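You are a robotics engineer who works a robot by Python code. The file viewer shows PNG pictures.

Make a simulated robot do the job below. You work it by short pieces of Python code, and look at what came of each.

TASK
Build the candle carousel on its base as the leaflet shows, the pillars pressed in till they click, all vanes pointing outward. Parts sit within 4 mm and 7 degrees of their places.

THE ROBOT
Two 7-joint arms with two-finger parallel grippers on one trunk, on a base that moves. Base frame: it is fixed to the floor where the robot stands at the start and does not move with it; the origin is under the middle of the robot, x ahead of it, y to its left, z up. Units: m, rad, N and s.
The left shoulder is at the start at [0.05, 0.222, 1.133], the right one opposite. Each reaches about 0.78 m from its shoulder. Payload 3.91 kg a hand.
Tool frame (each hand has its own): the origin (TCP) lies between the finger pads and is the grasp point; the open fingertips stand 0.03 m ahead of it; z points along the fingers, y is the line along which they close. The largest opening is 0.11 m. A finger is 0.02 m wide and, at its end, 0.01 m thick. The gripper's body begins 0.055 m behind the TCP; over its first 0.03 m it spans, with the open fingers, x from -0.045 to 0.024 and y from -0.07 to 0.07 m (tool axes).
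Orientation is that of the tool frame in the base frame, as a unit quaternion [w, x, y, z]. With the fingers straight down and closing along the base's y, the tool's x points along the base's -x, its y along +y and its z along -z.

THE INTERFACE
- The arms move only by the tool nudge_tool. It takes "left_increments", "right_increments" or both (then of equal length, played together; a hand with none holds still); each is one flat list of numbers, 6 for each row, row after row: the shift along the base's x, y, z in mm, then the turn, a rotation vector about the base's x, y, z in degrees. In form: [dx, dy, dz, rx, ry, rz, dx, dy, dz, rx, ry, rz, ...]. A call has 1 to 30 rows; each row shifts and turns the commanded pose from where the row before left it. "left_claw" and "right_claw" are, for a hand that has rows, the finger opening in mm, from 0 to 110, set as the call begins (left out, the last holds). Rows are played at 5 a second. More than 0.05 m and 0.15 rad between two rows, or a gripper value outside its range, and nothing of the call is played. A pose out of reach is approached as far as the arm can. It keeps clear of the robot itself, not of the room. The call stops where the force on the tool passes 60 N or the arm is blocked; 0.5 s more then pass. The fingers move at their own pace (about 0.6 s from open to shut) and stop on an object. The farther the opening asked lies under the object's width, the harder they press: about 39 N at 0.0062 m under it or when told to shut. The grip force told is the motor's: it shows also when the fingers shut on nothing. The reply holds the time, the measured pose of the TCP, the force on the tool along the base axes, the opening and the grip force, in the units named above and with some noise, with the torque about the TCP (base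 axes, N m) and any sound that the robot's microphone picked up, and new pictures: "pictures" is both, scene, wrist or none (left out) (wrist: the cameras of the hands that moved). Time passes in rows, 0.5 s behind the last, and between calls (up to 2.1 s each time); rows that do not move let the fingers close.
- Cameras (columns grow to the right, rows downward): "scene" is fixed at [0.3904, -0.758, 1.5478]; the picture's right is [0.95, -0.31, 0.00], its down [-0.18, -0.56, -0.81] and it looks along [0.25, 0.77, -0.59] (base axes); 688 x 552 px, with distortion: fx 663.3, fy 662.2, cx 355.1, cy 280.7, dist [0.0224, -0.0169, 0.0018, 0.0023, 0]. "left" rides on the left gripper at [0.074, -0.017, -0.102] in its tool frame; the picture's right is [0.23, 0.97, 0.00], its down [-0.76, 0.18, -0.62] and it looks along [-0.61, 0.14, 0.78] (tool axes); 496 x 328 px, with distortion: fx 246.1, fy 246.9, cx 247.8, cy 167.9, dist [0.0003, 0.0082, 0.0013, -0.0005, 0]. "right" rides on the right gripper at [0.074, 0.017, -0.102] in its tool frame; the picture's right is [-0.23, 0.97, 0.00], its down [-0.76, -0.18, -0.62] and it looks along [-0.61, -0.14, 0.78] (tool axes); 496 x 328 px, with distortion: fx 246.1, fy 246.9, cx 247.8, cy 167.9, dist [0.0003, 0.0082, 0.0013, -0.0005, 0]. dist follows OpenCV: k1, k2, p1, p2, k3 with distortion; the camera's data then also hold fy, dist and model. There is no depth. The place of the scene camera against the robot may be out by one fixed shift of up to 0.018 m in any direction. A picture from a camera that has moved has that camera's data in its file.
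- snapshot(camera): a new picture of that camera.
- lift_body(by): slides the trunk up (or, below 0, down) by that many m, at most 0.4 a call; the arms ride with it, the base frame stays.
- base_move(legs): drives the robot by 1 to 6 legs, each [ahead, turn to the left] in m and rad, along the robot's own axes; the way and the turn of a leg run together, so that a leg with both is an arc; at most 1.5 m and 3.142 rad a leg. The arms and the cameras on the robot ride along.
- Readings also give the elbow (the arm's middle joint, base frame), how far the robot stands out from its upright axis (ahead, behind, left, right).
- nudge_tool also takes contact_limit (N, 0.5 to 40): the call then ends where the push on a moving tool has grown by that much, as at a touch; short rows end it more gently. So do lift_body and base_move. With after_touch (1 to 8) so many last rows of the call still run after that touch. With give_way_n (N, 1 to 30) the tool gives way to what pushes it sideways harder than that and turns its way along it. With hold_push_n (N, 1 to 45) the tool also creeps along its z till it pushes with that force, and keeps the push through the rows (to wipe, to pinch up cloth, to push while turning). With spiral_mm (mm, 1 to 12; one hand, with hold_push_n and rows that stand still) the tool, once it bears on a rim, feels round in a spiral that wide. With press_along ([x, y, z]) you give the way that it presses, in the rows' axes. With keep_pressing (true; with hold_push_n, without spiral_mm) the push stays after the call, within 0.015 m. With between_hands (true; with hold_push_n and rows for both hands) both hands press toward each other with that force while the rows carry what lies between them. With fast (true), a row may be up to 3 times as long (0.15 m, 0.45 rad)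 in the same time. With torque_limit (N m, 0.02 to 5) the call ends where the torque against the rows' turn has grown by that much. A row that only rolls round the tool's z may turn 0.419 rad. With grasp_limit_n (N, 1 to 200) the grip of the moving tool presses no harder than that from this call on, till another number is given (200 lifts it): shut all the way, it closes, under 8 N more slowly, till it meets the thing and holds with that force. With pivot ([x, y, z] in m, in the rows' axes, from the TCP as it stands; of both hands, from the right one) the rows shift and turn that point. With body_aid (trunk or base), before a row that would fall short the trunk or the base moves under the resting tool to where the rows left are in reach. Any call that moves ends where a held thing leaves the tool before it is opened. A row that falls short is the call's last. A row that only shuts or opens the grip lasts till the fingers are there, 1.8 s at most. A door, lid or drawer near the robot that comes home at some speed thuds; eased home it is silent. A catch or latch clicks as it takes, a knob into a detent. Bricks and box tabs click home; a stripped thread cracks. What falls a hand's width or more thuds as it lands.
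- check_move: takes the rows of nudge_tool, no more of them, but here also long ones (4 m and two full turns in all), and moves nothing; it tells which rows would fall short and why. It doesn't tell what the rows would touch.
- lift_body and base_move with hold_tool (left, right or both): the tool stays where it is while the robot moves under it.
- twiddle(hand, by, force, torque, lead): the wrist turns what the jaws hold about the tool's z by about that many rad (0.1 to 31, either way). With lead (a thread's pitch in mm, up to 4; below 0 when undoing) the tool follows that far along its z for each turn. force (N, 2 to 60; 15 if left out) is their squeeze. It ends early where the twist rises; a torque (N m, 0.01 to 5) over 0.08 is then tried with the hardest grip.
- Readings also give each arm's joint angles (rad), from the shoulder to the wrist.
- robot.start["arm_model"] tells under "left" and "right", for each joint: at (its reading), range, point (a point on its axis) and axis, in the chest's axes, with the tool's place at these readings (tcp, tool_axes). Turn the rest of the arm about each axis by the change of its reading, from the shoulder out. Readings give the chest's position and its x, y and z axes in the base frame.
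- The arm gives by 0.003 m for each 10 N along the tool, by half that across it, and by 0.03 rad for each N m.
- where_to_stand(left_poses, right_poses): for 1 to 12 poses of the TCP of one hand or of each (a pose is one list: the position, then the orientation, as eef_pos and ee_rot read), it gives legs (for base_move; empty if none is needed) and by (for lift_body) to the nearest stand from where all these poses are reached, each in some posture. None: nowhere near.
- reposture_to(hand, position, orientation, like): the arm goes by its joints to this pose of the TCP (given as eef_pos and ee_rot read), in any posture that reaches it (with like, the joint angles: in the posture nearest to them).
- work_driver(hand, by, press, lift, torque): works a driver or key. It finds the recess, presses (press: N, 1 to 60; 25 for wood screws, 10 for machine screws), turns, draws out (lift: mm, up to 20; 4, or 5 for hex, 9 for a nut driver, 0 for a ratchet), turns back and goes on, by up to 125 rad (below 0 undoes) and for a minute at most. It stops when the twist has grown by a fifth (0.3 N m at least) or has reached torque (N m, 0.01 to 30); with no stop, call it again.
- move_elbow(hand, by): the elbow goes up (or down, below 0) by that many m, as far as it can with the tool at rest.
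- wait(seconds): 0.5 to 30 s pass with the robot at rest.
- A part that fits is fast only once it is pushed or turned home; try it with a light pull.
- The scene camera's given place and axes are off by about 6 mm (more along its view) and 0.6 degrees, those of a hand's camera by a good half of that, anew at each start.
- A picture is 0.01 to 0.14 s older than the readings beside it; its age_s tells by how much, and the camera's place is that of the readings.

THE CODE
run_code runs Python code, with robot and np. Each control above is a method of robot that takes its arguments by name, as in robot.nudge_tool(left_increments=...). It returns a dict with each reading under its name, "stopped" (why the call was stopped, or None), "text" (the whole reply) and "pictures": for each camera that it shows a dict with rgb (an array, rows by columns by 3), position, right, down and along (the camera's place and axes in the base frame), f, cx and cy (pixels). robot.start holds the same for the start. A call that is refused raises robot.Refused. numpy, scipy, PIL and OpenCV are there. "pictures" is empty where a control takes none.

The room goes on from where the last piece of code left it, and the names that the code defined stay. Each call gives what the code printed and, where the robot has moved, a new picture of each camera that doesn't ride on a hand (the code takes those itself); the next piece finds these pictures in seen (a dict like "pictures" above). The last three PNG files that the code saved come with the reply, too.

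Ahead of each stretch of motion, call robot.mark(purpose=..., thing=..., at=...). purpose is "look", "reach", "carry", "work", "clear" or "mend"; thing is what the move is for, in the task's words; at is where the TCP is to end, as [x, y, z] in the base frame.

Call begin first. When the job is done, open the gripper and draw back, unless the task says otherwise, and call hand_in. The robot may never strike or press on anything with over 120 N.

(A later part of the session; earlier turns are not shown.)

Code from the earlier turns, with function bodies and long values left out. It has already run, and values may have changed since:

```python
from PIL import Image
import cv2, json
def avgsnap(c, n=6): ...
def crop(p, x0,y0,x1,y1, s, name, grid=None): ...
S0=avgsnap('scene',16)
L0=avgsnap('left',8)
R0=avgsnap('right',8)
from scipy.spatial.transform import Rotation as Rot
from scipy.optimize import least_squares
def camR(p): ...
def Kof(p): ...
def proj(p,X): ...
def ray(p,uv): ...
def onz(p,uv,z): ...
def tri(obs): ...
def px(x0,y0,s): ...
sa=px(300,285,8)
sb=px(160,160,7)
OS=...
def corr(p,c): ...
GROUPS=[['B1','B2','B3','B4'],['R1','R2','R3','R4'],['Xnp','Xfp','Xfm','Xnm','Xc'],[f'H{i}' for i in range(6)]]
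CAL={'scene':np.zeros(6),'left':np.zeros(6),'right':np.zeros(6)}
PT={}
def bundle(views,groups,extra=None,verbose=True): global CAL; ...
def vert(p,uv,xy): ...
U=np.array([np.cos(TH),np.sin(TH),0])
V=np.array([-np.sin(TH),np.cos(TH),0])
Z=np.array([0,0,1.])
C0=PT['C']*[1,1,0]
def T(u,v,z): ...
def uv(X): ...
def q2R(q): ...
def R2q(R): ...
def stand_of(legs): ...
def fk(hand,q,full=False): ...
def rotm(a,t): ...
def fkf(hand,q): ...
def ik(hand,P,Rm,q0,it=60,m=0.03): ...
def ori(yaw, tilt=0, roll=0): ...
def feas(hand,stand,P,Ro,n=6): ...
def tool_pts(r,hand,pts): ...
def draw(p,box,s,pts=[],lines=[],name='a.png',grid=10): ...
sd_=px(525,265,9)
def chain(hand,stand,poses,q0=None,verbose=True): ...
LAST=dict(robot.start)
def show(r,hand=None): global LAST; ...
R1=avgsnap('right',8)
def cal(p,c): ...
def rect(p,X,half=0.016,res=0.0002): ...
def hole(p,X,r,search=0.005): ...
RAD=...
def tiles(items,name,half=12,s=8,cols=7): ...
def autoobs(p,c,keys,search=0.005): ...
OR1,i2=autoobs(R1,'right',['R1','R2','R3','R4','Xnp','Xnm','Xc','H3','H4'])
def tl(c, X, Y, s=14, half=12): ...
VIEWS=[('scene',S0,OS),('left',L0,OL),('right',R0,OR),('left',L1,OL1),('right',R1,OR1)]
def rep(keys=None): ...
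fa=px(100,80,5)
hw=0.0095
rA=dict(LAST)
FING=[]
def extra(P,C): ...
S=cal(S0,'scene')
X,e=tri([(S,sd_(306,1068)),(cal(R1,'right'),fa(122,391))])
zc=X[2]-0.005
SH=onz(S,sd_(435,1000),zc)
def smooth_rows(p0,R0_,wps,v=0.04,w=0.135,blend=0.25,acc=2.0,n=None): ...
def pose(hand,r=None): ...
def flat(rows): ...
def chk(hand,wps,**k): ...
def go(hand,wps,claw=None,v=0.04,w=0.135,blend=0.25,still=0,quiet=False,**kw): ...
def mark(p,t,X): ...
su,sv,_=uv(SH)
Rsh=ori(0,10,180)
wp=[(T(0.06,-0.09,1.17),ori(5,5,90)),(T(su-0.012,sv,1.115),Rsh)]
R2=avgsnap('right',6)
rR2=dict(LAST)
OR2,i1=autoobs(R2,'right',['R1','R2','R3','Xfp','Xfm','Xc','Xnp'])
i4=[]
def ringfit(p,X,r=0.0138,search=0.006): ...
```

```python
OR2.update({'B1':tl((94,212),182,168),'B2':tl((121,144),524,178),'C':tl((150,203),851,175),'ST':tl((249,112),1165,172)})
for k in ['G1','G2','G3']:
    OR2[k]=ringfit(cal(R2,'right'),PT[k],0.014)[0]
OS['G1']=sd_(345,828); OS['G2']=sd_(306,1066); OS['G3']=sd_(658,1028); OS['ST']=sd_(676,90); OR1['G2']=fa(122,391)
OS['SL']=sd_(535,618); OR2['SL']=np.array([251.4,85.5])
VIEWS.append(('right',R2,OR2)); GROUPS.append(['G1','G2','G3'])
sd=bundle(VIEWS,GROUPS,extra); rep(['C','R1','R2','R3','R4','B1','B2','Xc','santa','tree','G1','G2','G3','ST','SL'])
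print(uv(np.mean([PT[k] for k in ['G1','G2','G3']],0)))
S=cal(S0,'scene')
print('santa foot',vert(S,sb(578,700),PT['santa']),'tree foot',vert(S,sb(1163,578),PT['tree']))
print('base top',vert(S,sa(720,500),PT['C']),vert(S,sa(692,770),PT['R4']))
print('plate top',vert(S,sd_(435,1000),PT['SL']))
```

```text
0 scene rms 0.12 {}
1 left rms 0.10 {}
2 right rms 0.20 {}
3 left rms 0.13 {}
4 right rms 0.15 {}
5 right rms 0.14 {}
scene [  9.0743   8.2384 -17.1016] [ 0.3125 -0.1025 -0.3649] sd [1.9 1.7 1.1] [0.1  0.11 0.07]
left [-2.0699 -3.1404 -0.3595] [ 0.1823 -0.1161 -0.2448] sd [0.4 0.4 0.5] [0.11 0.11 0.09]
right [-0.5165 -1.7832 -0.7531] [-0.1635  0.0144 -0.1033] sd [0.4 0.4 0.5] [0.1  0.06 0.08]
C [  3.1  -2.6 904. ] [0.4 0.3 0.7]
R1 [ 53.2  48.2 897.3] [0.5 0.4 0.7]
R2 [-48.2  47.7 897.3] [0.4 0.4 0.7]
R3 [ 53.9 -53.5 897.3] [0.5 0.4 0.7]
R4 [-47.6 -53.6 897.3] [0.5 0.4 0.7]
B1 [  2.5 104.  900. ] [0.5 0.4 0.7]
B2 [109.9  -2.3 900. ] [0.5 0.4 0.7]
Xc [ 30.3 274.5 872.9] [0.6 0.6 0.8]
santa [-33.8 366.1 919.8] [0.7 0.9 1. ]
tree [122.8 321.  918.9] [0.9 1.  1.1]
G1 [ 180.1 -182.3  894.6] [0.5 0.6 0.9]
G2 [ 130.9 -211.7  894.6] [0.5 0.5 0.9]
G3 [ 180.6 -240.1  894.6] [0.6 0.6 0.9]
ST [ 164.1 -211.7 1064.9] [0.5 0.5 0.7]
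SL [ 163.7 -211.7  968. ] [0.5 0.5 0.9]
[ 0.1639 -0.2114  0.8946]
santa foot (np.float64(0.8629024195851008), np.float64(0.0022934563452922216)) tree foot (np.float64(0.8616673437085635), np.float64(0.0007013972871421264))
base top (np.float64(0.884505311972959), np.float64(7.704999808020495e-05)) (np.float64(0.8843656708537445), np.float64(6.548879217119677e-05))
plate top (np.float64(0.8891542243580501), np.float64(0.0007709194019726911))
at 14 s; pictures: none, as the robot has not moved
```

```python
def hold(hand,claw,n=1,**kw):
    r=robot.nudge_tool(**{hand+'_increments':[0.0]*6*n,hand+'_claw':claw},**kw); show(r,hand); return r
SHxy=(PT['ST']+PT['SL'])/2*[1,1,0]
r=go('right',[(SHxy+Z*1.07,Rsh),(SHxy+Z*1.025,Rsh)],claw=24,v=0.025)
R3=avgsnap('right',4)
draw(cal(R3,'right'),(120,0,380,240),4,[PT[k] for k in ['G1','G2','G3','ST','SL']],name='a.png',grid=20)
P,R_=pose('right'); print('rod in tool',R_.inv().apply(SHxy+Z*P[2]-P))
```

```text
t 15.4 stopped: None
  right uvz [ 0.1656 -0.2127  1.0244] F [-0.3, 0.3, 0.8] T [0.03, 0.0, 0.0] w 0.0241 gf 0.0 q [1.698, 0.883, -1.745, 1.038, -1.518, 1.377, 0.332]
  >> ["right joints allow a turn about the tool's z of: [2.618, -3.316]"]
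  off mm [ 1.7 -1.  -0.6] deg [ 0.29 -0.09  0.02]
rod in tool [-0.0017 -0.001  -0.0003]
at 15 s; pictures: scene, a.png
```

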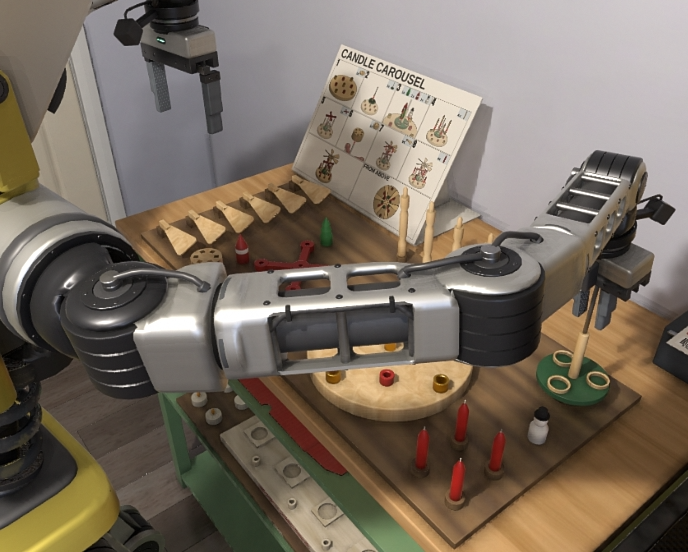

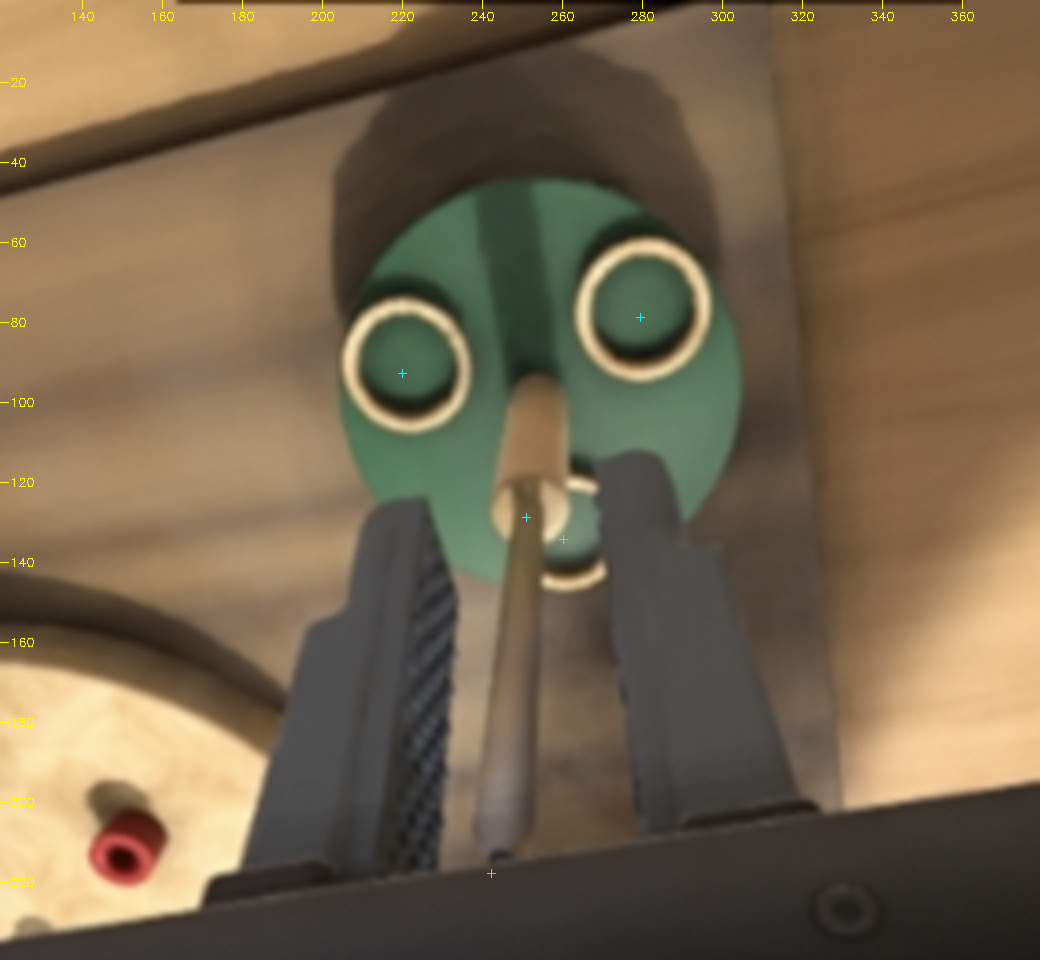

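```python
rs=[robot.snapshot(camera='right') for _ in range(12)]
print(rs[0]['text'])
print([r.get('t') for r in rs])
ps=np.array([r['pictures']['right']['position'] for r in rs]); print(ps.mean(0),ps.std(0),R3['position'])
al=np.array([r['pictures']['right']['along'] for r in rs]); print(al.mean(0),al.std(0),R3['along'])
print(ps[:5])
P,R_=pose('right'); print(P+R_.apply([0.0744,0.0168,-0.1024]))
p=avgsnap('right',4)
for k in ['G1','G3']:
    print(proj(cal(p,'right'),PT[k]),ringfit(cal(p,'right'),PT[k],0.014),ringfit(cal(R3,'right'),PT[k],0.014))
```

```text
taken
[None, None, None, None, None, None, None, None, None, None, None, None]
[ 0.9566 -0.2178  1.1358] [0. 0. 0.] [ 0.9566 -0.2178  1.1358]
[-0.4784 -0.0267 -0.8778] [0. 0. 0.] [-0.4784 -0.0267 -0.8778]
[[ 0.9566 -0.2178  1.1358]
 [ 0.9566 -0.2178  1.1358]
 [ 0.9566 -0.2178  1.1358]
 [ 0.9566 -0.2178  1.1358]
 [ 0.9566 -0.2178  1.1358]]
[ 0.9581 -0.2172  1.1383]
[220.2429  92.9227] (array([221.3556,  91.5633]), 195.05459594726562) (array([221.3556,  91.5633]), 200.54873657226562)
[279.6708  78.8974] (array([280.3533,  77.5933]), 199.6765594482422) (array([280.3533,  77.5933]), 205.3092803955078)
at 15 s; pictures: none, as the robot has not moved
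```

```python
MOUNT={}
for h,p in [('left',L0),('right',R0)]:
    P,R_=pose(h,robot.start); print(h,R_.inv().apply(p['position']-P), R_.inv().as_matrix()@camR(p))
P,R_=pose('right',rR2); print('R2',R_.inv().apply(R2['position']-P))
P,R_=pose('right'); print('R3',R_.inv().apply(R3['position']-P))
for i in range(3):
    r=robot.wait(seconds=0.5); show(r,'right'); print(r['right_ee_rot'],r['chest position'],r['robot x, y, heading'])
    p=robot.snapshot(camera='right')['pictures']['right']; P,R_=pose('right'); print(p['position'],R_.inv().apply(p['position']-P),p['along'])
```

```text
left [ 0.0744 -0.0183 -0.1035] [[ 0.2258 -0.7608 -0.6084]
 [ 0.9742  0.1767  0.1407]
 [ 0.0005 -0.6244  0.7811]]
right [ 0.075   0.0171 -0.102 ] [[-0.2303 -0.7622 -0.605 ]
 [ 0.9731 -0.1795 -0.1443]
 [ 0.0014 -0.622   0.783 ]]
R2 [ 0.0726  0.0162 -0.1018]
R3 [ 0.0724  0.0169 -0.1002]
t 15.9 stopped: None
  right uvz [ 0.1659 -0.2122  1.0244] F [-0.1, 0.0, -0.4] T [0.0, 0.02, -0.05] w 0.0241 gf 0.1 q [1.7, 0.883, -1.745, 1.04, -1.518, 1.377, 0.333]
[-0.018, 0.98, 0.179, 0.087] [0.1922, -0.1528, 1.1938] [0.1892, -0.1511, 0.534]
[ 0.9578 -0.2168  1.1372] [ 0.0738  0.0168 -0.1014] [-0.4783 -0.0259 -0.8778]
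t 16.4 stopped: None
  right uvz [ 0.1659 -0.2122  1.0245] F [0.0, 0.3, 0.2] T [0.01, 0.02, -0.04] w 0.0241 gf 0.1 q [1.7, 0.883, -1.745, 1.04, -1.518, 1.379, 0.333]
[-0.018, 0.98, 0.179, 0.087] [0.1922, -0.1528, 1.1938] [0.1892, -0.1511, 0.534]
[ 0.9578 -0.2168  1.1373] [ 0.0738  0.0168 -0.1014] [-0.4783 -0.0258 -0.8779]
t 16.9 stopped: None
  right uvz [ 0.1659 -0.2122  1.0244] F [0.3, 0.7, -0.5] T [-0.01, 0.01, -0.02] w 0.0241 gf 0.1 q [1.7, 0.883, -1.745, 1.04, -1.518, 1.379, 0.333]
[-0.018, 0.98, 0.179, 0.087] [0.1922, -0.1528, 1.1938] [0.1892, -0.1511, 0.534]
[ 0.9578 -0.2168  1.1373] [ 0.0738  0.0168 -0.1015] [-0.4783 -0.0259 -0.8778]
at 17 s; pictures: scene
```

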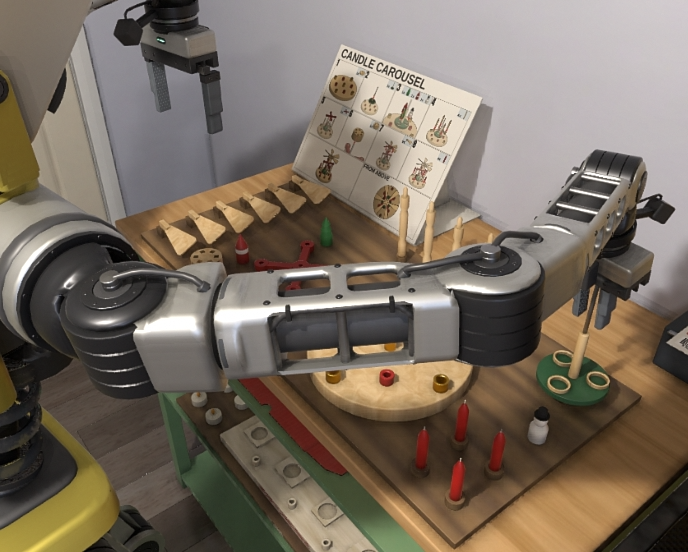

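```python
R4=avgsnap('right',4); rR4=dict(LAST)
for k in ['G1','G3']:
    print(proj(cal(R4,'right'),PT[k]),ringfit(cal(R4,'right'),PT[k],0.014)[0],'| old',proj(cal(R3,'right'),PT[k]),ringfit(cal(R3,'right'),PT[k],0.014)[0])
k='R3'; print(proj(cal(R4,'right'),PT[k]),hole(cal(R4,'right'),PT[k],0.0045)[0],'| old',proj(cal(R3,'right'),PT[k]),hole(cal(R3,'right'),PT[k],0.0045)[0])
def viafk(hand,r):
    p,Rm,_,_=fkf(hand,r[hand+'_joint angles']); A=np.array(r['chest axes']).T
    return np.array(r['chest position'])+A@p,A@Rm
for n,r_,p in [('start',robot.start,R0),('A',rA,R1),('R2',rR2,R2),('R4',rR4,R4)]:
    a,b=viafk('right',r_); print(n,'fk-reading',(a-np.array(r_['right_eef_pos']))*1000,'cam in fk tool',b.T@(p['position']-a))
```

```text
[221.5619  94.0881] [221.8256  91.1726] | old [220.2429  92.9227] [221.3556  91.5633]
[280.5266  80.1802] [280.7516  77.3935] | old [279.6708  78.8974] [280.3533  77.5933]
[150.8758 215.8986] [150.5047 213.9696] | old [149.3124 215.738 ] [150.0486 214.4198]
start fk-reading [-0.6231 -0.4878  0.3925] cam in fk tool [ 0.0745  0.0173 -0.1015]
A fk-reading [ 1.772  -0.282   0.4038] cam in fk tool [ 0.0758  0.0179 -0.102 ]
R2 fk-reading [1.6244 0.761  1.2874] cam in fk tool [ 0.0706  0.0163 -0.1008]
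R4 fk-reading [ 1.0165 -0.0399  1.057 ] cam in fk tool [ 0.0728  0.0166 -0.1006]
at 17 s; pictures: none, as the robot has not moved
```

```python
def bundle(views,groups,extra=None,verbose=True,sp=0.001,sr=0.0015):
    global CAL,VOFF
    names=sorted({k for v in views for k in v[2]})
    X0=[]
    for k in names:
        obs=[(corr(p,CAL[c]),o[k]) for c,p,o in views if k in o]
        X0.append(PT[k] if k in PT else (tri(obs)[0] if len(obs)>1 else onz(*obs[0],0.9)))
    X0=np.array(X0); idx={k:i for i,k in enumerate(names)}
    cams=['scene','left','right']; nv=len(views)
    def f(x,rep=False):
        C={c:x[6*i:6*i+6] for i,c in enumerate(cams)}; V_=x[18:18+6*nv].reshape(-1,6); P=x[18+6*nv:].reshape(-1,3); r=[]
        for j,(c,p,o) in enumerate(views):
            ks=list(o); e=np.atleast_2d(proj(corr(p,C[c]+V_[j]),P[[idx[k] for k in ks]]))-np.array([o[k] for k in ks])
            if rep:
                d=camR(p)@V_[j][:3]; print(j,c,'rms %.2f'%np.sqrt((e**2).mean()),'shift uvz',np.round(np.array([d@U,d@V,d[2]])*1e3,1),'rot',np.round(np.degrees(V_[j][3:]),2),{k:np.round(v,1).tolist() for k,v in zip(ks,e) if np.abs(v).max()>0.8})
            r+=list(e.ravel()/0.25)
            r+=list(V_[j][:3]/(p.get('sp',sp) if c!='scene' else 1e-5))+list(V_[j][3:]/(sr if c!='scene' else 1e-5))
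        r+=list(C['scene'][:3]/0.012)+list(C['scene'][3:]/0.008)
        for c in cams[1:]: r+=list(C[c][:3]/0.0025)+list(C[c][3:]/0.005)
        for g in groups:
            z=P[[idx[k] for k in g if k in idx],2]
            if len(z): r+=list((z-z.mean())/0.0002)
        r+=list((P-X0).ravel()/1.0)
        if extra: r+=list(extra({k:P[idx[k]] for k in names},C))
        return np.array(r)
    x0=np.r_[np.concatenate([CAL[c] for c in cams]),np.zeros(6*nv),X0.ravel()]
    s=least_squares(f,x0,x_scale=0.001,loss='soft_l1',f_scale=2.5,max_nfev=15)
    if verbose: f(s.x,True)
    for i,c in enumerate(cams): CAL[c]=s.x[6*i:6*i+6].copy()
    VOFF=s.x[18:18+6*nv].reshape(-1,6)
    P=s.x[18+6*nv:].reshape(-1,3)
    sd=np.sqrt(np.diag(np.linalg.pinv(s.jac.T@s.jac)))
    for k in names: PT[k]=P[idx[k]].copy()
    if verbose:
        for i,c in enumerate(cams): print(c,np.round(CAL[c][:3]*1000,1),np.round(np.degrees(CAL[c][3:]),2),'sd',np.round(sd[6*i:6*i+3]*1000,1),np.round(np.degrees(sd[6*i+3:6*i+6]),2))
    return {k:sd[18+6*nv:].reshape(-1,3)[idx[k]] for k in names}
OR4={k:ringfit(cal(R4,'right'),PT[k],0.014)[0] for k in ['G1','G3']}; OR4['R3']=hole(cal(R4,'right'),PT['R3'],0.0045)[0]
crop(R4,215,100,295,230,8,'a.png',10)
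VIEWS.append(('right',R4,OR4))
sd=bundle(VIEWS,GROUPS,extra); rep(['C','R1','R2','R3','R4','G1','G2','G3','ST','SL'])
print(proj(corr(R4,CAL['right']+VOFF[-1]),[PT['ST'],PT['SL']]))
```

```text
0 scene rms 0.12 shift uvz [ 0. -0. -0.] rot [-0.  0. -0.] {}
1 left rms 0.09 shift uvz [-0.1  1.  -0.2] rot [ 0.    0.06 -0.08] {}
2 right rms 0.18 shift uvz [0.6 0.5 1.1] rot [-0.06  0.04 -0.  ] {}
3 left rms 0.13 shift uvz [-0.2 -0.5 -0. ] rot [ 0.02 -0.05  0.04] {}
4 right rms 0.13 shift uvz [-1.   0.7  0.4] rot [0.05 0.   0.08] {}
5 right rms 0.12 shift uvz [ 1.  -0.5  0.5] rot [ 0.03 -0.03 -0.02] {}
6 right rms 0.07 shift uvz [-1.2  0.3  0.6] rot [-0.04  0.01 -0.03] {}
scene [  9.4   8.9 -17.6] [ 0.35 -0.1  -0.39] sd [1.9 1.6 1.4] [0.1  0.11 0.08]
left [-2.1 -3.3 -0.3] [ 0.09 -0.1  -0.24] sd [0.5 0.5 0.6] [0.13 0.12 0.1 ]
right [-0.6 -1.8 -0.1] [-0.18 -0.   -0.15] sd [0.4 0.4 0.5] [0.11 0.08 0.09]
C [  3.7  -2.4 903.6] [0.5 0.5 0.9]
R1 [ 53.8  48.4 896.9] [0.6 0.6 0.9]
R2 [-47.7  47.9 897. ] [0.5 0.6 0.8]
R3 [ 54.5 -53.3 896.9] [0.6 0.6 0.9]
R4 [-47.1 -53.5 896.9] [0.6 0.6 0.9]
G1 [ 180.9 -182.5  894.2] [0.8 0.7 1. ]
G2 [ 131.6 -211.8  894.2] [0.8 0.7 1. ]
G3 [ 181.4 -240.1  894.2] [0.8 0.7 1. ]
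ST [ 164.8 -211.8 1064.7] [0.8 0.7 0.8]
SL [ 164.5 -211.7  967.7] [0.8 0.7 0.9]
[[245.4017 212.7346]
 [252.6995 126.6486]]
at 17 s; pictures: a.png
```

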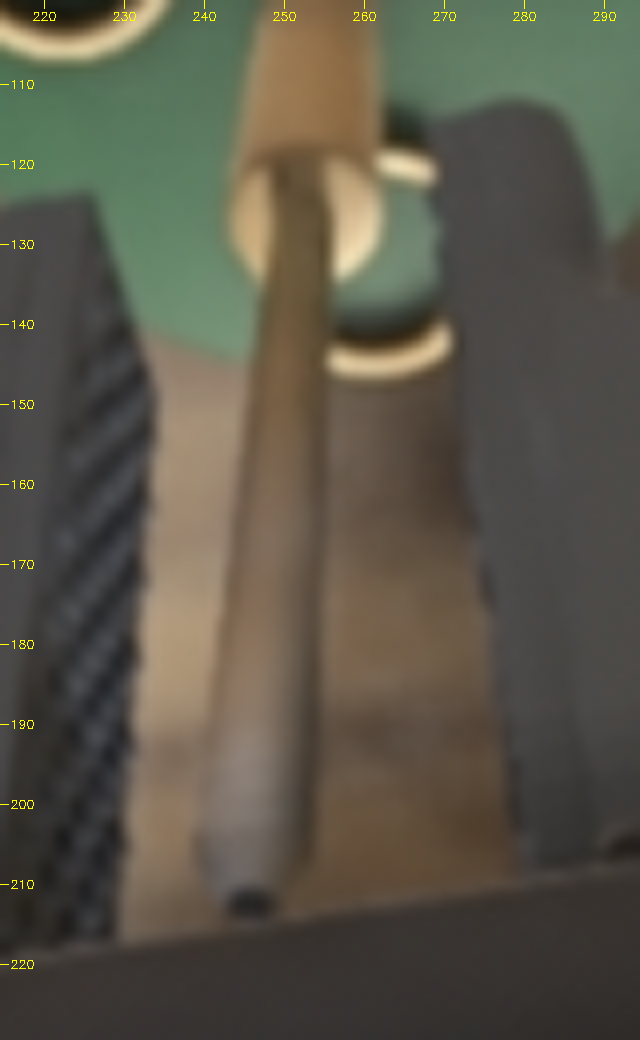

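```python
def _orth(M): u,_,vt=np.linalg.svd(M); return u@vt
MP={'right':np.array([0.0742,0.017,-0.102]),'left':np.array([0.0742,-0.017,-0.102])}
_m=_orth(np.mean([q2R(r_['right_ee_rot']).inv().as_matrix()@camR(p) for r_,p in [(robot.start,R0),(rA,R1),(rR2,R2),(rR4,R4)]],0)); print(_m)
_f=np.diag([1,-1,1.]); MR={'right':_m,'left':_f@_m@np.diag([-1,1,1.])}
def toolcam(hand,c=None):
    p=dict(R0); p['position']=MP[hand]; p['right'],p['down'],p['along']=MR[hand].T
    return corr(p,CAL[hand] if c is None else c)
def tcp_of(hand,q):   # q: corrected camera in the base frame
    t=toolcam(hand); Rt=camR(q)@camR(t).T; return q['position']-Rt@t['position'],Rot.from_matrix(Rt)
FH=[]
for h,cl in [('left',[(303,118),(302,262),(1207,312),(1140,420)]),('right',[(300,288),(364,404),(1217,100),(1218,248)])]:
    for c,q in zip(cl,[[hw,-.055,.03],[-hw,-.055,.03],[hw,.055,.03],[-hw,.055,.03]]): FH.append((h,np.array(q),fa(*c),0.7))
FING=[f for f in FING if f[0]=='scene']
def extra(P,C):
    r=[]
    for g,c in [(['R1','R2','R3','R4'],'C'),(['B1','B2','B3','B4'],'C')]:
        m=np.mean([P[k] for k in g],0); r+=list((m-P[c])[:2]/0.0002)
    for c,p,X,o,s in FING: r+=list((proj(corr(p,C[c]),X)-o)/1.0)
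    tc={h:toolcam(h,C[h]) for h in ['left','right']}
    for h,X,o,s in FH: r+=list((proj(tc[h],X)-o)/s)
    return r
OR4['ST']=np.array([245.8,212.4]); OR4['SL']=np.array([252.7,126.6])
sd=bundle(VIEWS,GROUPS,extra,verbose=False); rep(['C','ST','SL'])
P,R_=tcp_of('right',corr(R4,CAL['right']+VOFF[-1])); print('tcp',uv(P),'reading',uv(pose('right')[0]),'rod in tool',R_.inv().apply(PT['SL']-P),R_.inv().apply(PT['ST']-P))
def locate(hand,p,o,sp=0.0012,sr=0.002,verbose=True):
    ks=list(o)
    def f(v): return np.r_[(np.atleast_2d(proj(corr(p,CAL[hand]+v),[PT[k] for k in ks]))-np.array([o[k] for k in ks])).ravel()/0.3,v[:3]/sp,v[3:]/sr]
    s=least_squares(f,np.zeros(6),x_scale=0.001,loss='soft_l1',f_scale=2.0); q=corr(p,CAL[hand]+s.x)
    if verbose: print('locate',{k:np.round(proj(q,PT[k])-o[k],1).tolist() for k in ks},'tcp',np.round(uv(tcp_of(hand,q)[0])*1e3,1),'reading',np.round(uv(pose(hand)[0])*1e3,1))
    return q
r=hold('right',0,2)
mark('carry','shaft with plate',PT['C']*[1,1,0]+Z*1.047)
Pg,Rg=pose('right')
r=go('right',[(Pg+Z*0.05,None)],v=0.02)
R5=avgsnap('right',4); S2=avgsnap('scene',4)
crop(S2,525,230,645,420,6,'a.png',10); crop(R5,120,0,380,240,4,'b.png',20)
```

```text
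[[-0.2281 -0.7624 -0.6056]
 [ 0.9736 -0.1781 -0.1424]
 [ 0.0007 -0.6221  0.7829]]
C [  3.6  -2.5 903.9] [0.5 0.5 0.9]
ST [ 164.7 -211.7 1064.8] [0.8 0.7 0.7]
SL [ 164.4 -211.6  967.9] [0.7 0.7 0.9]
tcp [ 0.1645 -0.2119  1.0244] reading [ 0.1659 -0.2122  1.0244] rod in tool [-0.0101 -0.0002  0.0556] [ 0.0074 -0.0003 -0.0396]
t 17.6 stopped: None
  right uvz [ 0.1659 -0.2122  1.0243] F [-0.1, -0.1, 0.7] T [0.0, -0.04, 0.01] w 0.0052 gf 38.4 q [1.7, 0.883, -1.745, 1.04, -1.518, 1.379, 0.333]
  >> ["right joints allow a turn about the tool's z of: [2.618, -3.316]"]
t 18.8 stopped: None
  right uvz [ 0.1642 -0.2108  1.0741] F [0.9, 0.4, -0.7] T [0.0, -0.03, 0.0] w 0.0052 gf 39.2 q [1.785, 0.869, -1.719, 1.016, -1.515, 1.487, 0.319]
  >> ["right joints allow a turn about the tool's z of: [2.618, -3.316]"]
  off mm [-1.7  1.4 -0.2] deg
at 19 s; pictures: scene, a.png, b.png
```

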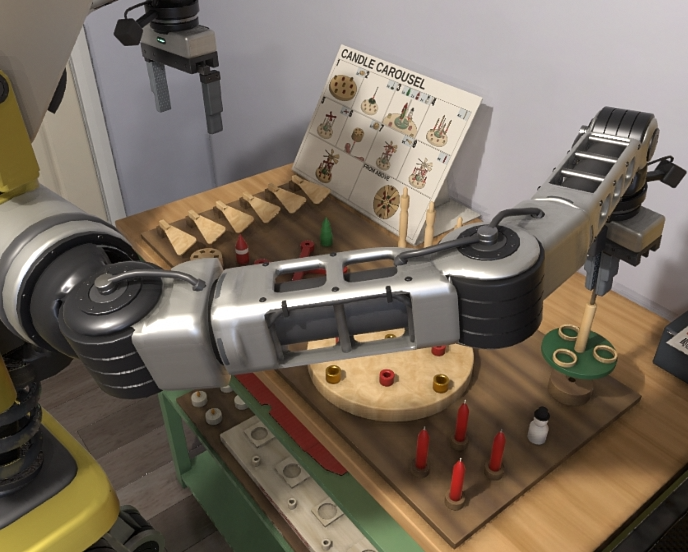

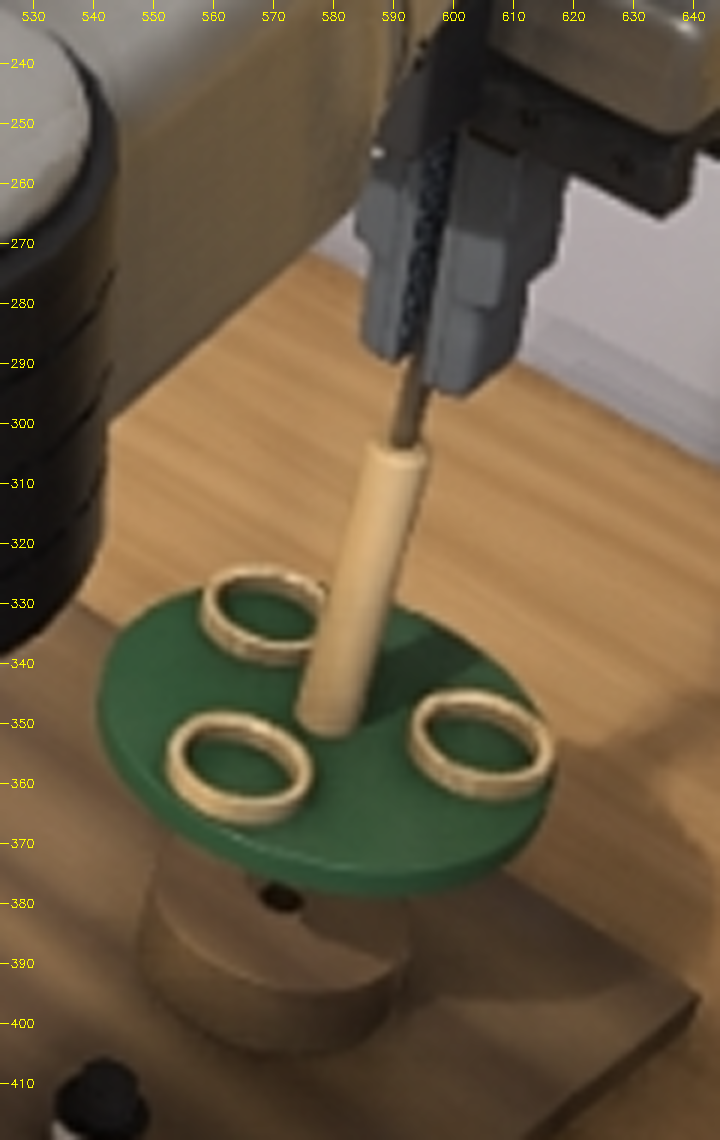

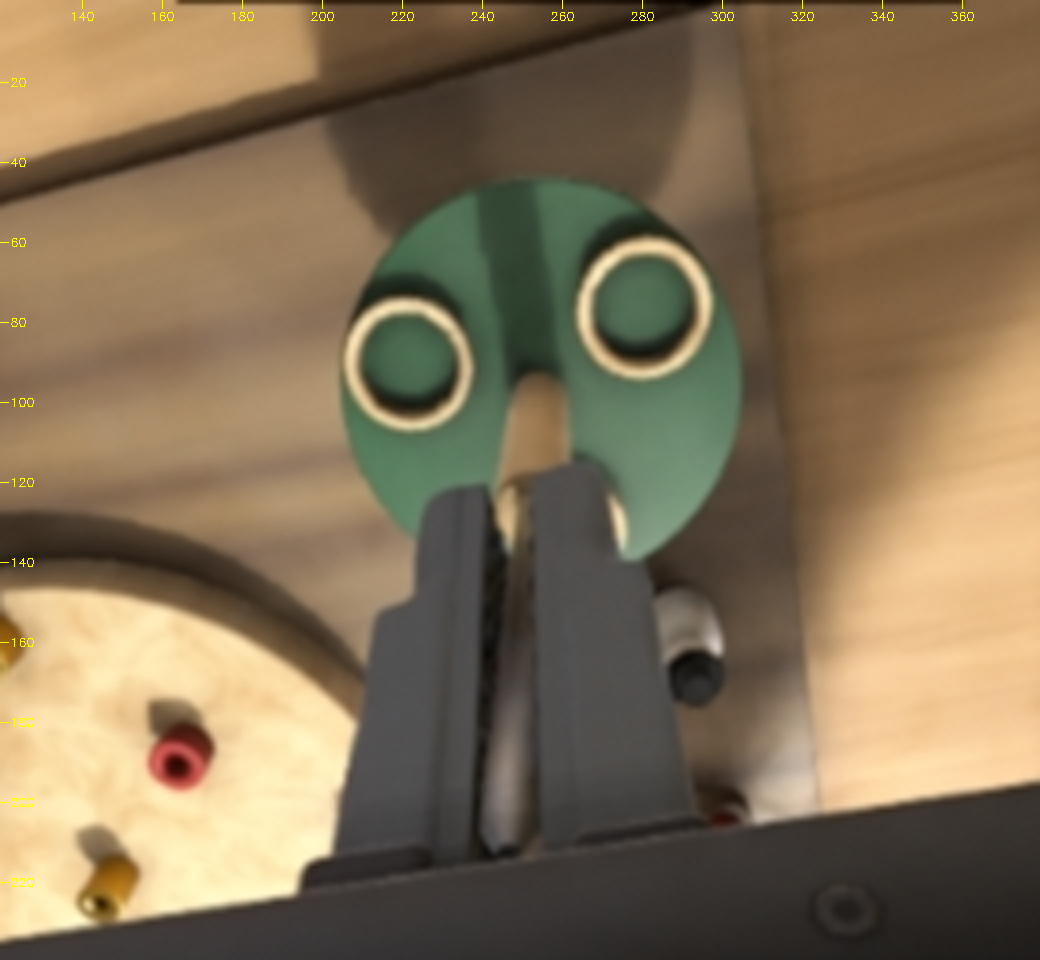

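```python
CMD={'right':[T(.1645,-.2119,1.0744),Rsh*Rot.identity()],'left':list(pose('left'))}
CMD['right'][1]=Rot.concatenate([Rsh,pose('right')[1],pose('right',rR4)[1]]).mean()
def chk(hand,wps,**k):
    rows=smooth_rows(*CMD[hand],wps,**k)
    if len(rows)>30:   # merge rows so that the whole path is tested
        rows=smooth_rows(*CMD[hand],wps,n=30,**k)
    r=robot.check_move(**{hand+'_increments':flat(rows)}); print(len(rows),'rows:',r['text']); return 'every row is in reach' in r['text']
def go(hand,wps,claw=None,v=0.04,w=0.135,blend=0.25,still=0,gain=0.3,**kw):
    rows=smooth_rows(*CMD[hand],wps,v=v,w=w,blend=blend)
    if len(rows)>30 and len(rows)<=33:
        r2=smooth_rows(*CMD[hand],wps,v=v,w=w,blend=blend,n=30)
        if np.linalg.norm(r2[:,:3],axis=1).max()<49.5 and np.linalg.norm(r2[:,3:],axis=1).max()<8.55: rows=r2
    if still: rows=np.r_[rows,np.zeros((still,6))]
    for i in range(0,len(rows),30):
        a={hand+'_increments':flat(rows[i:i+30])}
        if claw is not None: a[hand+'_claw']=claw
        r=robot.nudge_tool(**a,**kw)
        if r['stopped']: break
    show(r,hand)
    P,R_=pose(hand); Rt=([CMD[hand][1]]+[x[1] for x in wps if x[1] is not None])[-1]; Pt=np.array(wps[-1][0],float)
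    dr=(R_*Rt.inv()).as_rotvec()
    print('  off mm',np.round((uv(P)-uv(Pt))*1000,1),'deg',np.round(np.degrees(dr),2))
    if r['stopped'] or np.linalg.norm(P-Pt)>0.004: CMD[hand]=[P,R_]
    else: CMD[hand]=[Pt+gain*(P-Pt),Rot.from_rotvec(dr*gain)*Rt]
    return r
Cxy=PT['C']*[1,1,0]
wp=[(T(.10,-.13,1.088),None),(Cxy+Z*1.088,None),(Cxy+Z*1.074,None)]
if chk('right',wp+[(Cxy+Z*1.04,None)]):
    r=go('right',wp,v=0.035,still=1)
    R6=avgsnap('right',4)
    draw(cal(R6,'right'),(80,0,420,240),4,[PT[k] for k in ['R1','R2','R3','R4','B1','B2','B3','B4','C']],name='a.png',grid=20)
```

```text
10 rows: every row is in reach
t 21.3 stopped: None
  right uvz [ 0.003  -0.0028  1.0738] F [0.2, -0.6, 0.4] T [-0.01, 0.03, 0.02] w 0.0052 gf 39.2 q [1.883, 0.805, -1.728, 1.885, -1.513, 1.51, 1.244]
  >> ["right joints allow a turn about the tool's z of: [1.745, -4.189]"]
  off mm [-0.6 -0.2 -0.2] deg [ 0.1  -0.03  0.01]
at 21 s; pictures: scene, a.png
```

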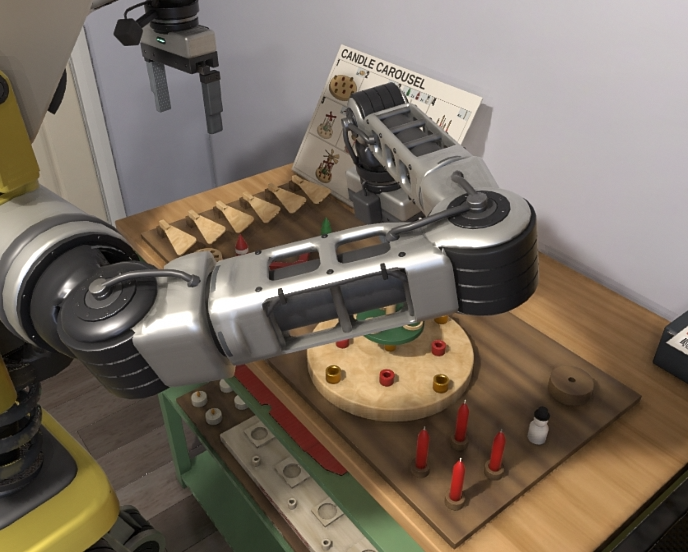

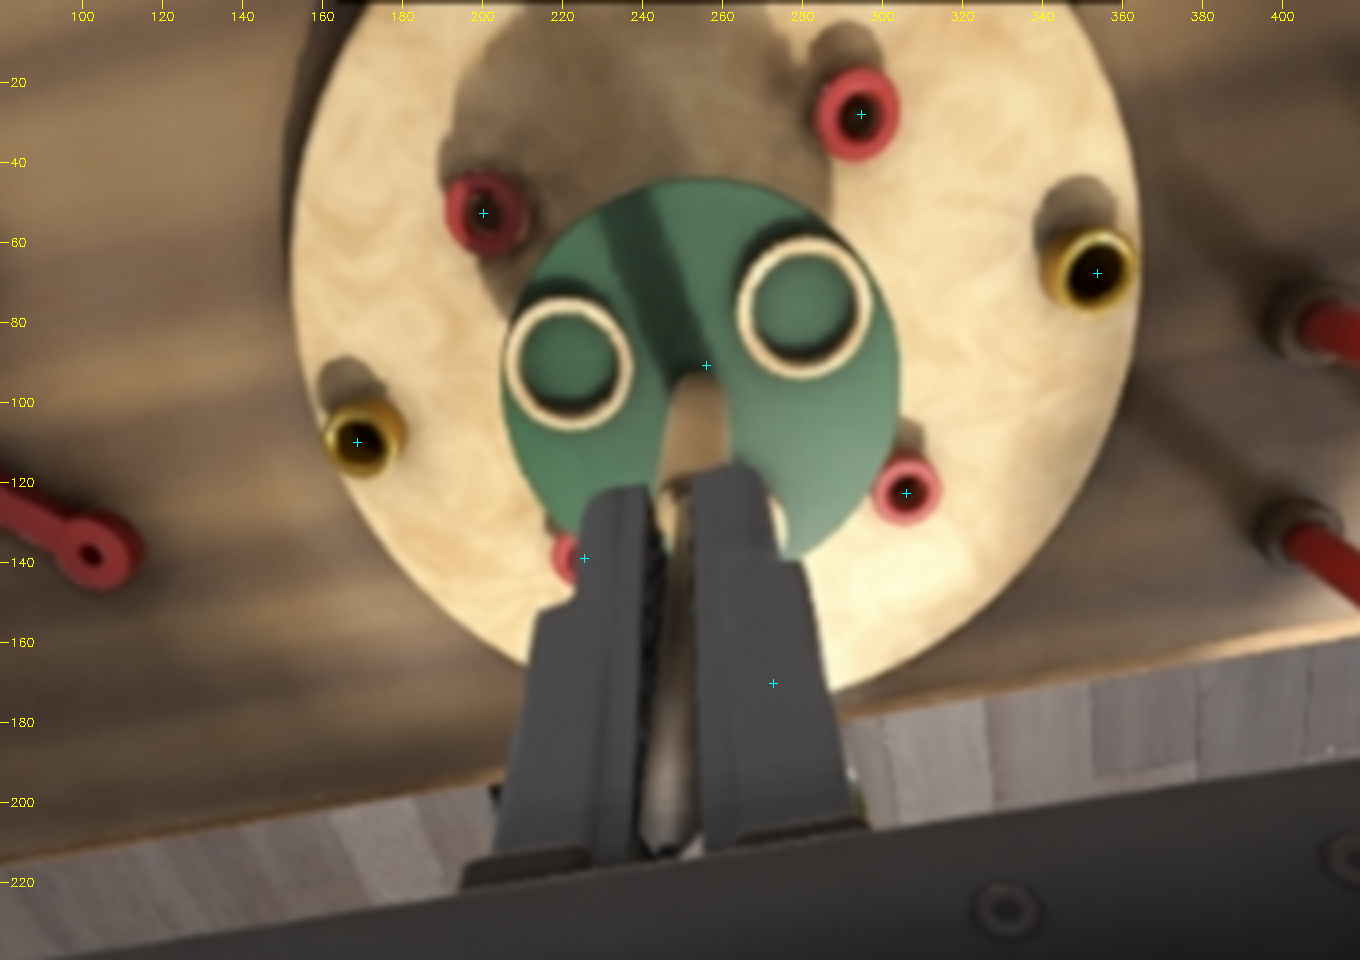

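```python
RAD.update({f'B{i}':0.0065 for i in range(1,5)})
OR6,it=autoobs(R6,'right',['R1','R3','R4','Xnm','B1','B4'],0.003); tiles(it,'a.png')
for k in ['B1','B4']: OR6.pop(k)
q=locate('right',R6,OR6); P,R_=tcp_of('right',q)
q4=corr(R4,CAL['right']+VOFF[-1]); P4,R4_=tcp_of('right',q4)
for k in ['G1','G3']:
    X=P+R_.apply(R4_.inv().apply(PT[k]-P4)); o=ringfit(q,X,0.014)[0]; print(k,np.round((uv(onz(q,o,X[2]))-uv(X))*1e3,2))
pin=P+R_.apply(R4_.inv().apply(PT['SL']*[1,1,0]+Z*0.864-P4)); print('pin',uv(pin),'bearing',uv(PT['C']))
VIEWS.append(('right',R6,OR6))
```

```text
locate {'R1': [0.1, 0.6], 'R3': [0.3, -0.3], 'R4': [-0.3, -0.0], 'Xnm': [-0.2, -0.1]} tcp [   1.8   -2.1 1074.3] reading [   3.    -2.8 1073.8]
G1 [-0. -0.  0.]
G3 [-0.   0.2  0. ]
pin [ 0.0017 -0.0017  0.9139] bearing [ 0.0036 -0.0025  0.9039]
at 21 s; pictures: a.png
```

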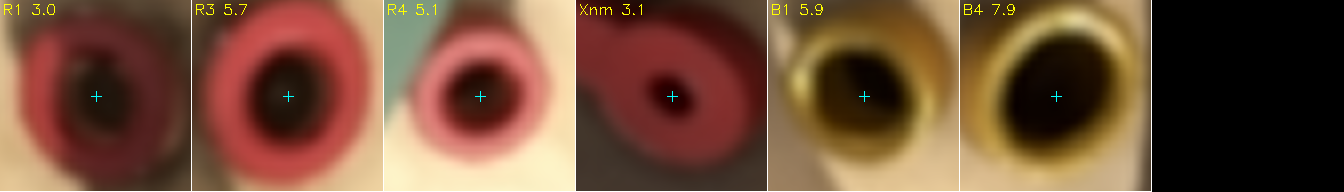

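```python
CMD['right'][0]=P.copy()
tg=P+0.0017*U-0.0006*V
r=go('right',[(tg*[1,1,0]+Z*1.069,None),(tg*[1,1,0]+Z*1.040,None)],v=0.004,contact_limit=4)
```

```text
t 23.8 stopped: stopped in row 10 (right hand): the force on the tool changed by as much as was asked; the commanded pose now lies on the row's line, as far along as the tool got
  right uvz [ 0.0033 -0.0023  1.0478] F [0.0, -1.2, 0.5] T [-0.18, 0.08, -0.01] w 0.0052 gf 39.2 q [1.831, 0.805, -1.752, 1.888, -1.564, 1.47, 1.253]
  >> ["right joints allow a turn about the tool's z of: [1.745, -4.189]", "stopped in row 10 (right hand): the force on the tool changed by as much as was asked; the commanded pose now lies on the row's line, as far along as the tool got"]
  off mm [-0.2  0.4  7.8] deg [-0.32  0.14  0.09]
at 24 s; pictures: scene
```

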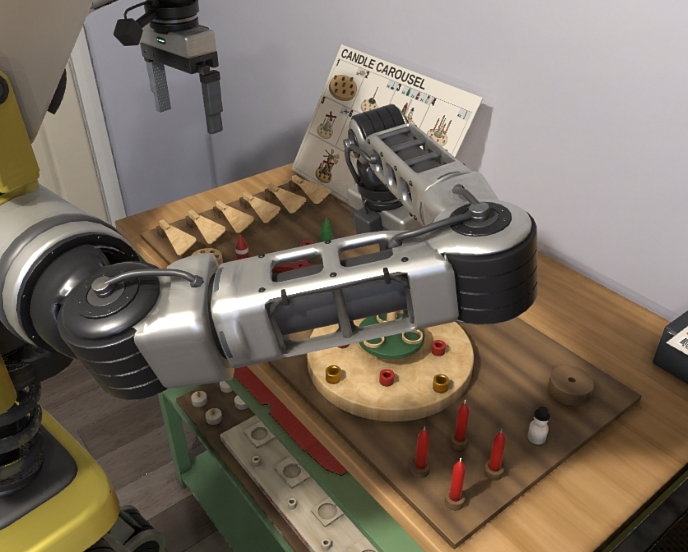

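```python
mark('clear','shaft with plate',Cxy+Z*1.135)
r=hold('right',26,1)
R7=avgsnap('right',4)
S=cal(S0,'scene')
i5=[('S snow',S0,np.array([541.,424]),[]),('S santa',S0,np.array([241.,248]),[]),('S tree',S0,np.array([326.,231]),[]),('R5 snow',R5,np.array([292.,162]),[]),('R1 snow',R1,np.array([98.,123]),[]),('L0 santa',L0,np.array([294.,142]),[]),('L0 tree',L0,np.array([273.,206]),[]),('R1 santa',R1,np.array([449.,52]),[])]
tiles(i5,'a.png',half=22,s=8,cols=4)
crop(R7,120,0,380,240,4,'b.png',20)
print('stand top',vert(S,px(525,230,6)(282,897),PT['SL']))
```

```text
t 24.3 stopped: None
  right uvz [ 0.006  -0.0011  1.0481] F [-0.7, 0.1, 0.0] T [0.03, -0.01, -0.01] w 0.0258 gf 0.0 q [1.829, 0.808, -1.751, 1.892, -1.567, 1.463, 1.255]
  >> ["right joints allow a turn about the tool's z of: [1.745, -4.189]"]
stand top (np.float64(0.8821912507680281), np.float64(0.0002476657021040931))
at 24 s; pictures: scene, a.png, b.png
```

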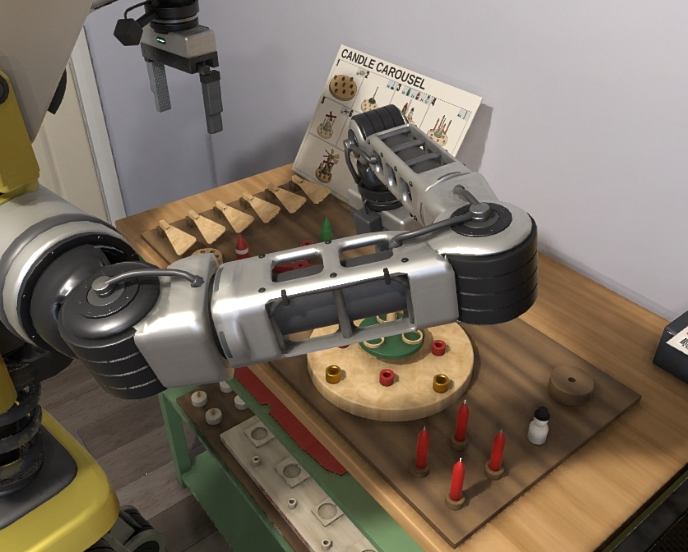

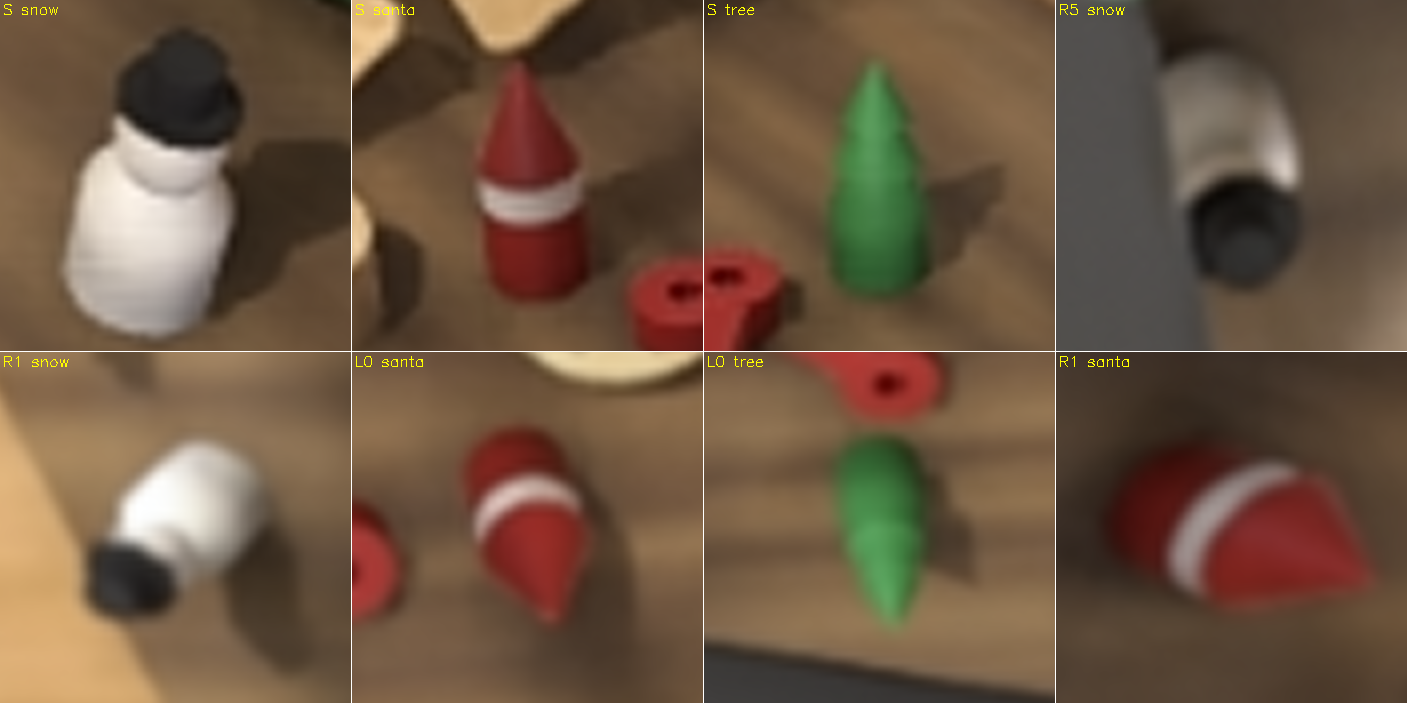

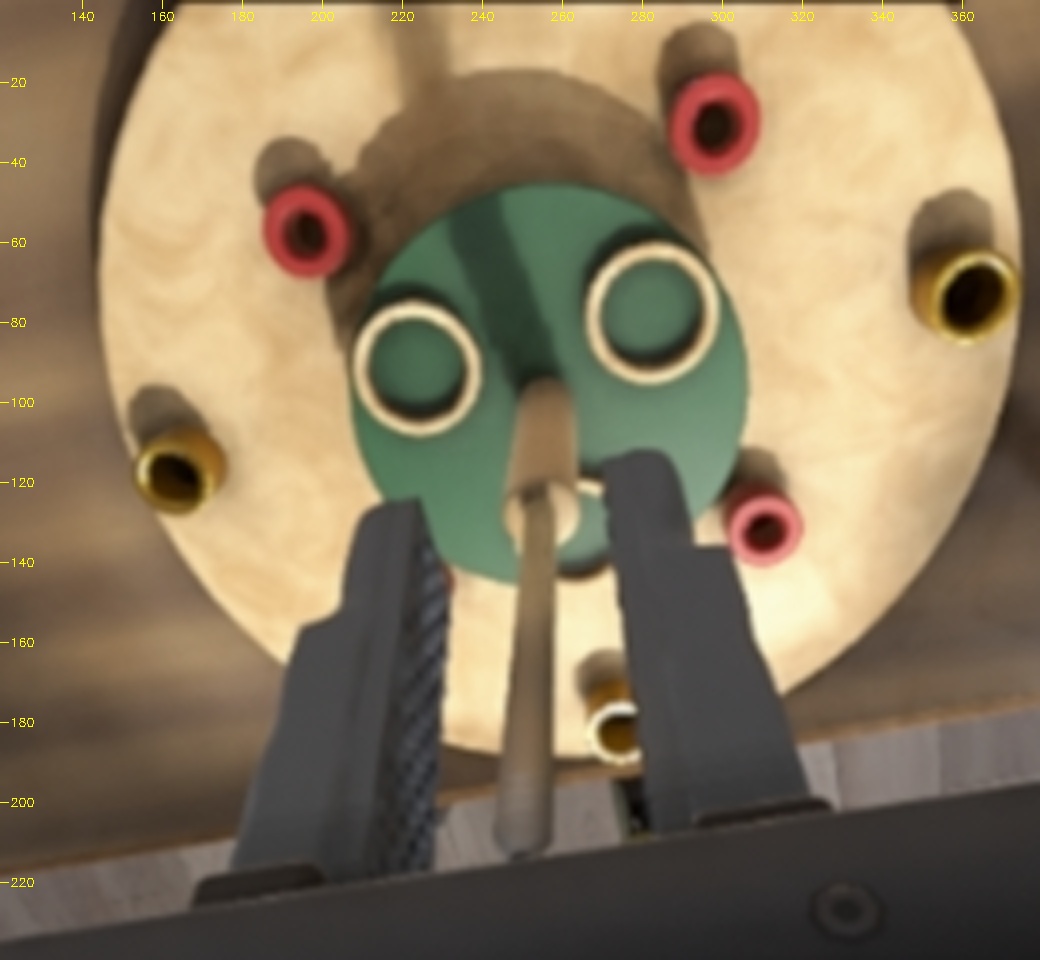

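```python
def tl8(c,X,Y): return tl(c,X,Y,s=8,half=22)
q1=corr(R1,CAL['right']+VOFF[4])
X,e=tri([(S,tl8((541,424),191,57)),(cal(R5,'right'),tl8((292,162),1246,252)),(q1,tl8((98,123),117,592))]); print('snow',uv(X),e); PT['snow']=X
OR7,it=autoobs(R7,'right',['R1','R3','R4'],0.003)
q7=locate('right',R7,OR7)
for k in ['G1','G3']:
    X=PT[k]-PT['SL']*[1,1,0]+Cxy+0.0225*Z; PT[k+'b']=onz(q7,ringfit(q7,X,0.014)[0],X[2]); d=uv(PT[k+'b']-Cxy+C0); print(k,uv(PT[k+'b']),np.hypot(*d[:2]),np.degrees(np.arctan2(d[1],d[0])))
ZM=0.862
def circ(c,r,z,n=40): a=np.linspace(0,2*np.pi,n); return np.c_[c[0]+r*np.cos(a),c[1]+r*np.sin(a),np.full(n,z)]
ims=[]
for k,box in [('snow',(518,400,564,450)),('santa',(218,224,264,274)),('tree',(303,206,349,256))]:
    draw(S,box,10,[PT[k]],[circ(PT[k],0.011,ZM+h) for h in [0,0.02,0.03]],name='t.png'); ims.append(np.array(Image.open('t.png')))
Image.fromarray(np.hstack(ims)).save('a.png')
import os; os.remove('t.png')
```

```text
snow [ 0.0583 -0.239   0.9125] [array([-0.4,  0.4]), array([-0.8, -0.3]), array([-0.7,  0.3])]
locate {'R1': [-0.2, 0.0], 'R3': [0.5, 0.0], 'R4': [-0.3, -0.1]} tcp [   4.8   -1.8 1048.2] reading [   6.    -1.1 1048.1]
G1 [0.0192 0.0265 0.917 ] 0.03298083400218448 61.71503362626155
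G3 [ 0.0197 -0.0313  0.917 ] 0.03294700266996957 -60.75413626255602
at 24 s; pictures: a.png
```

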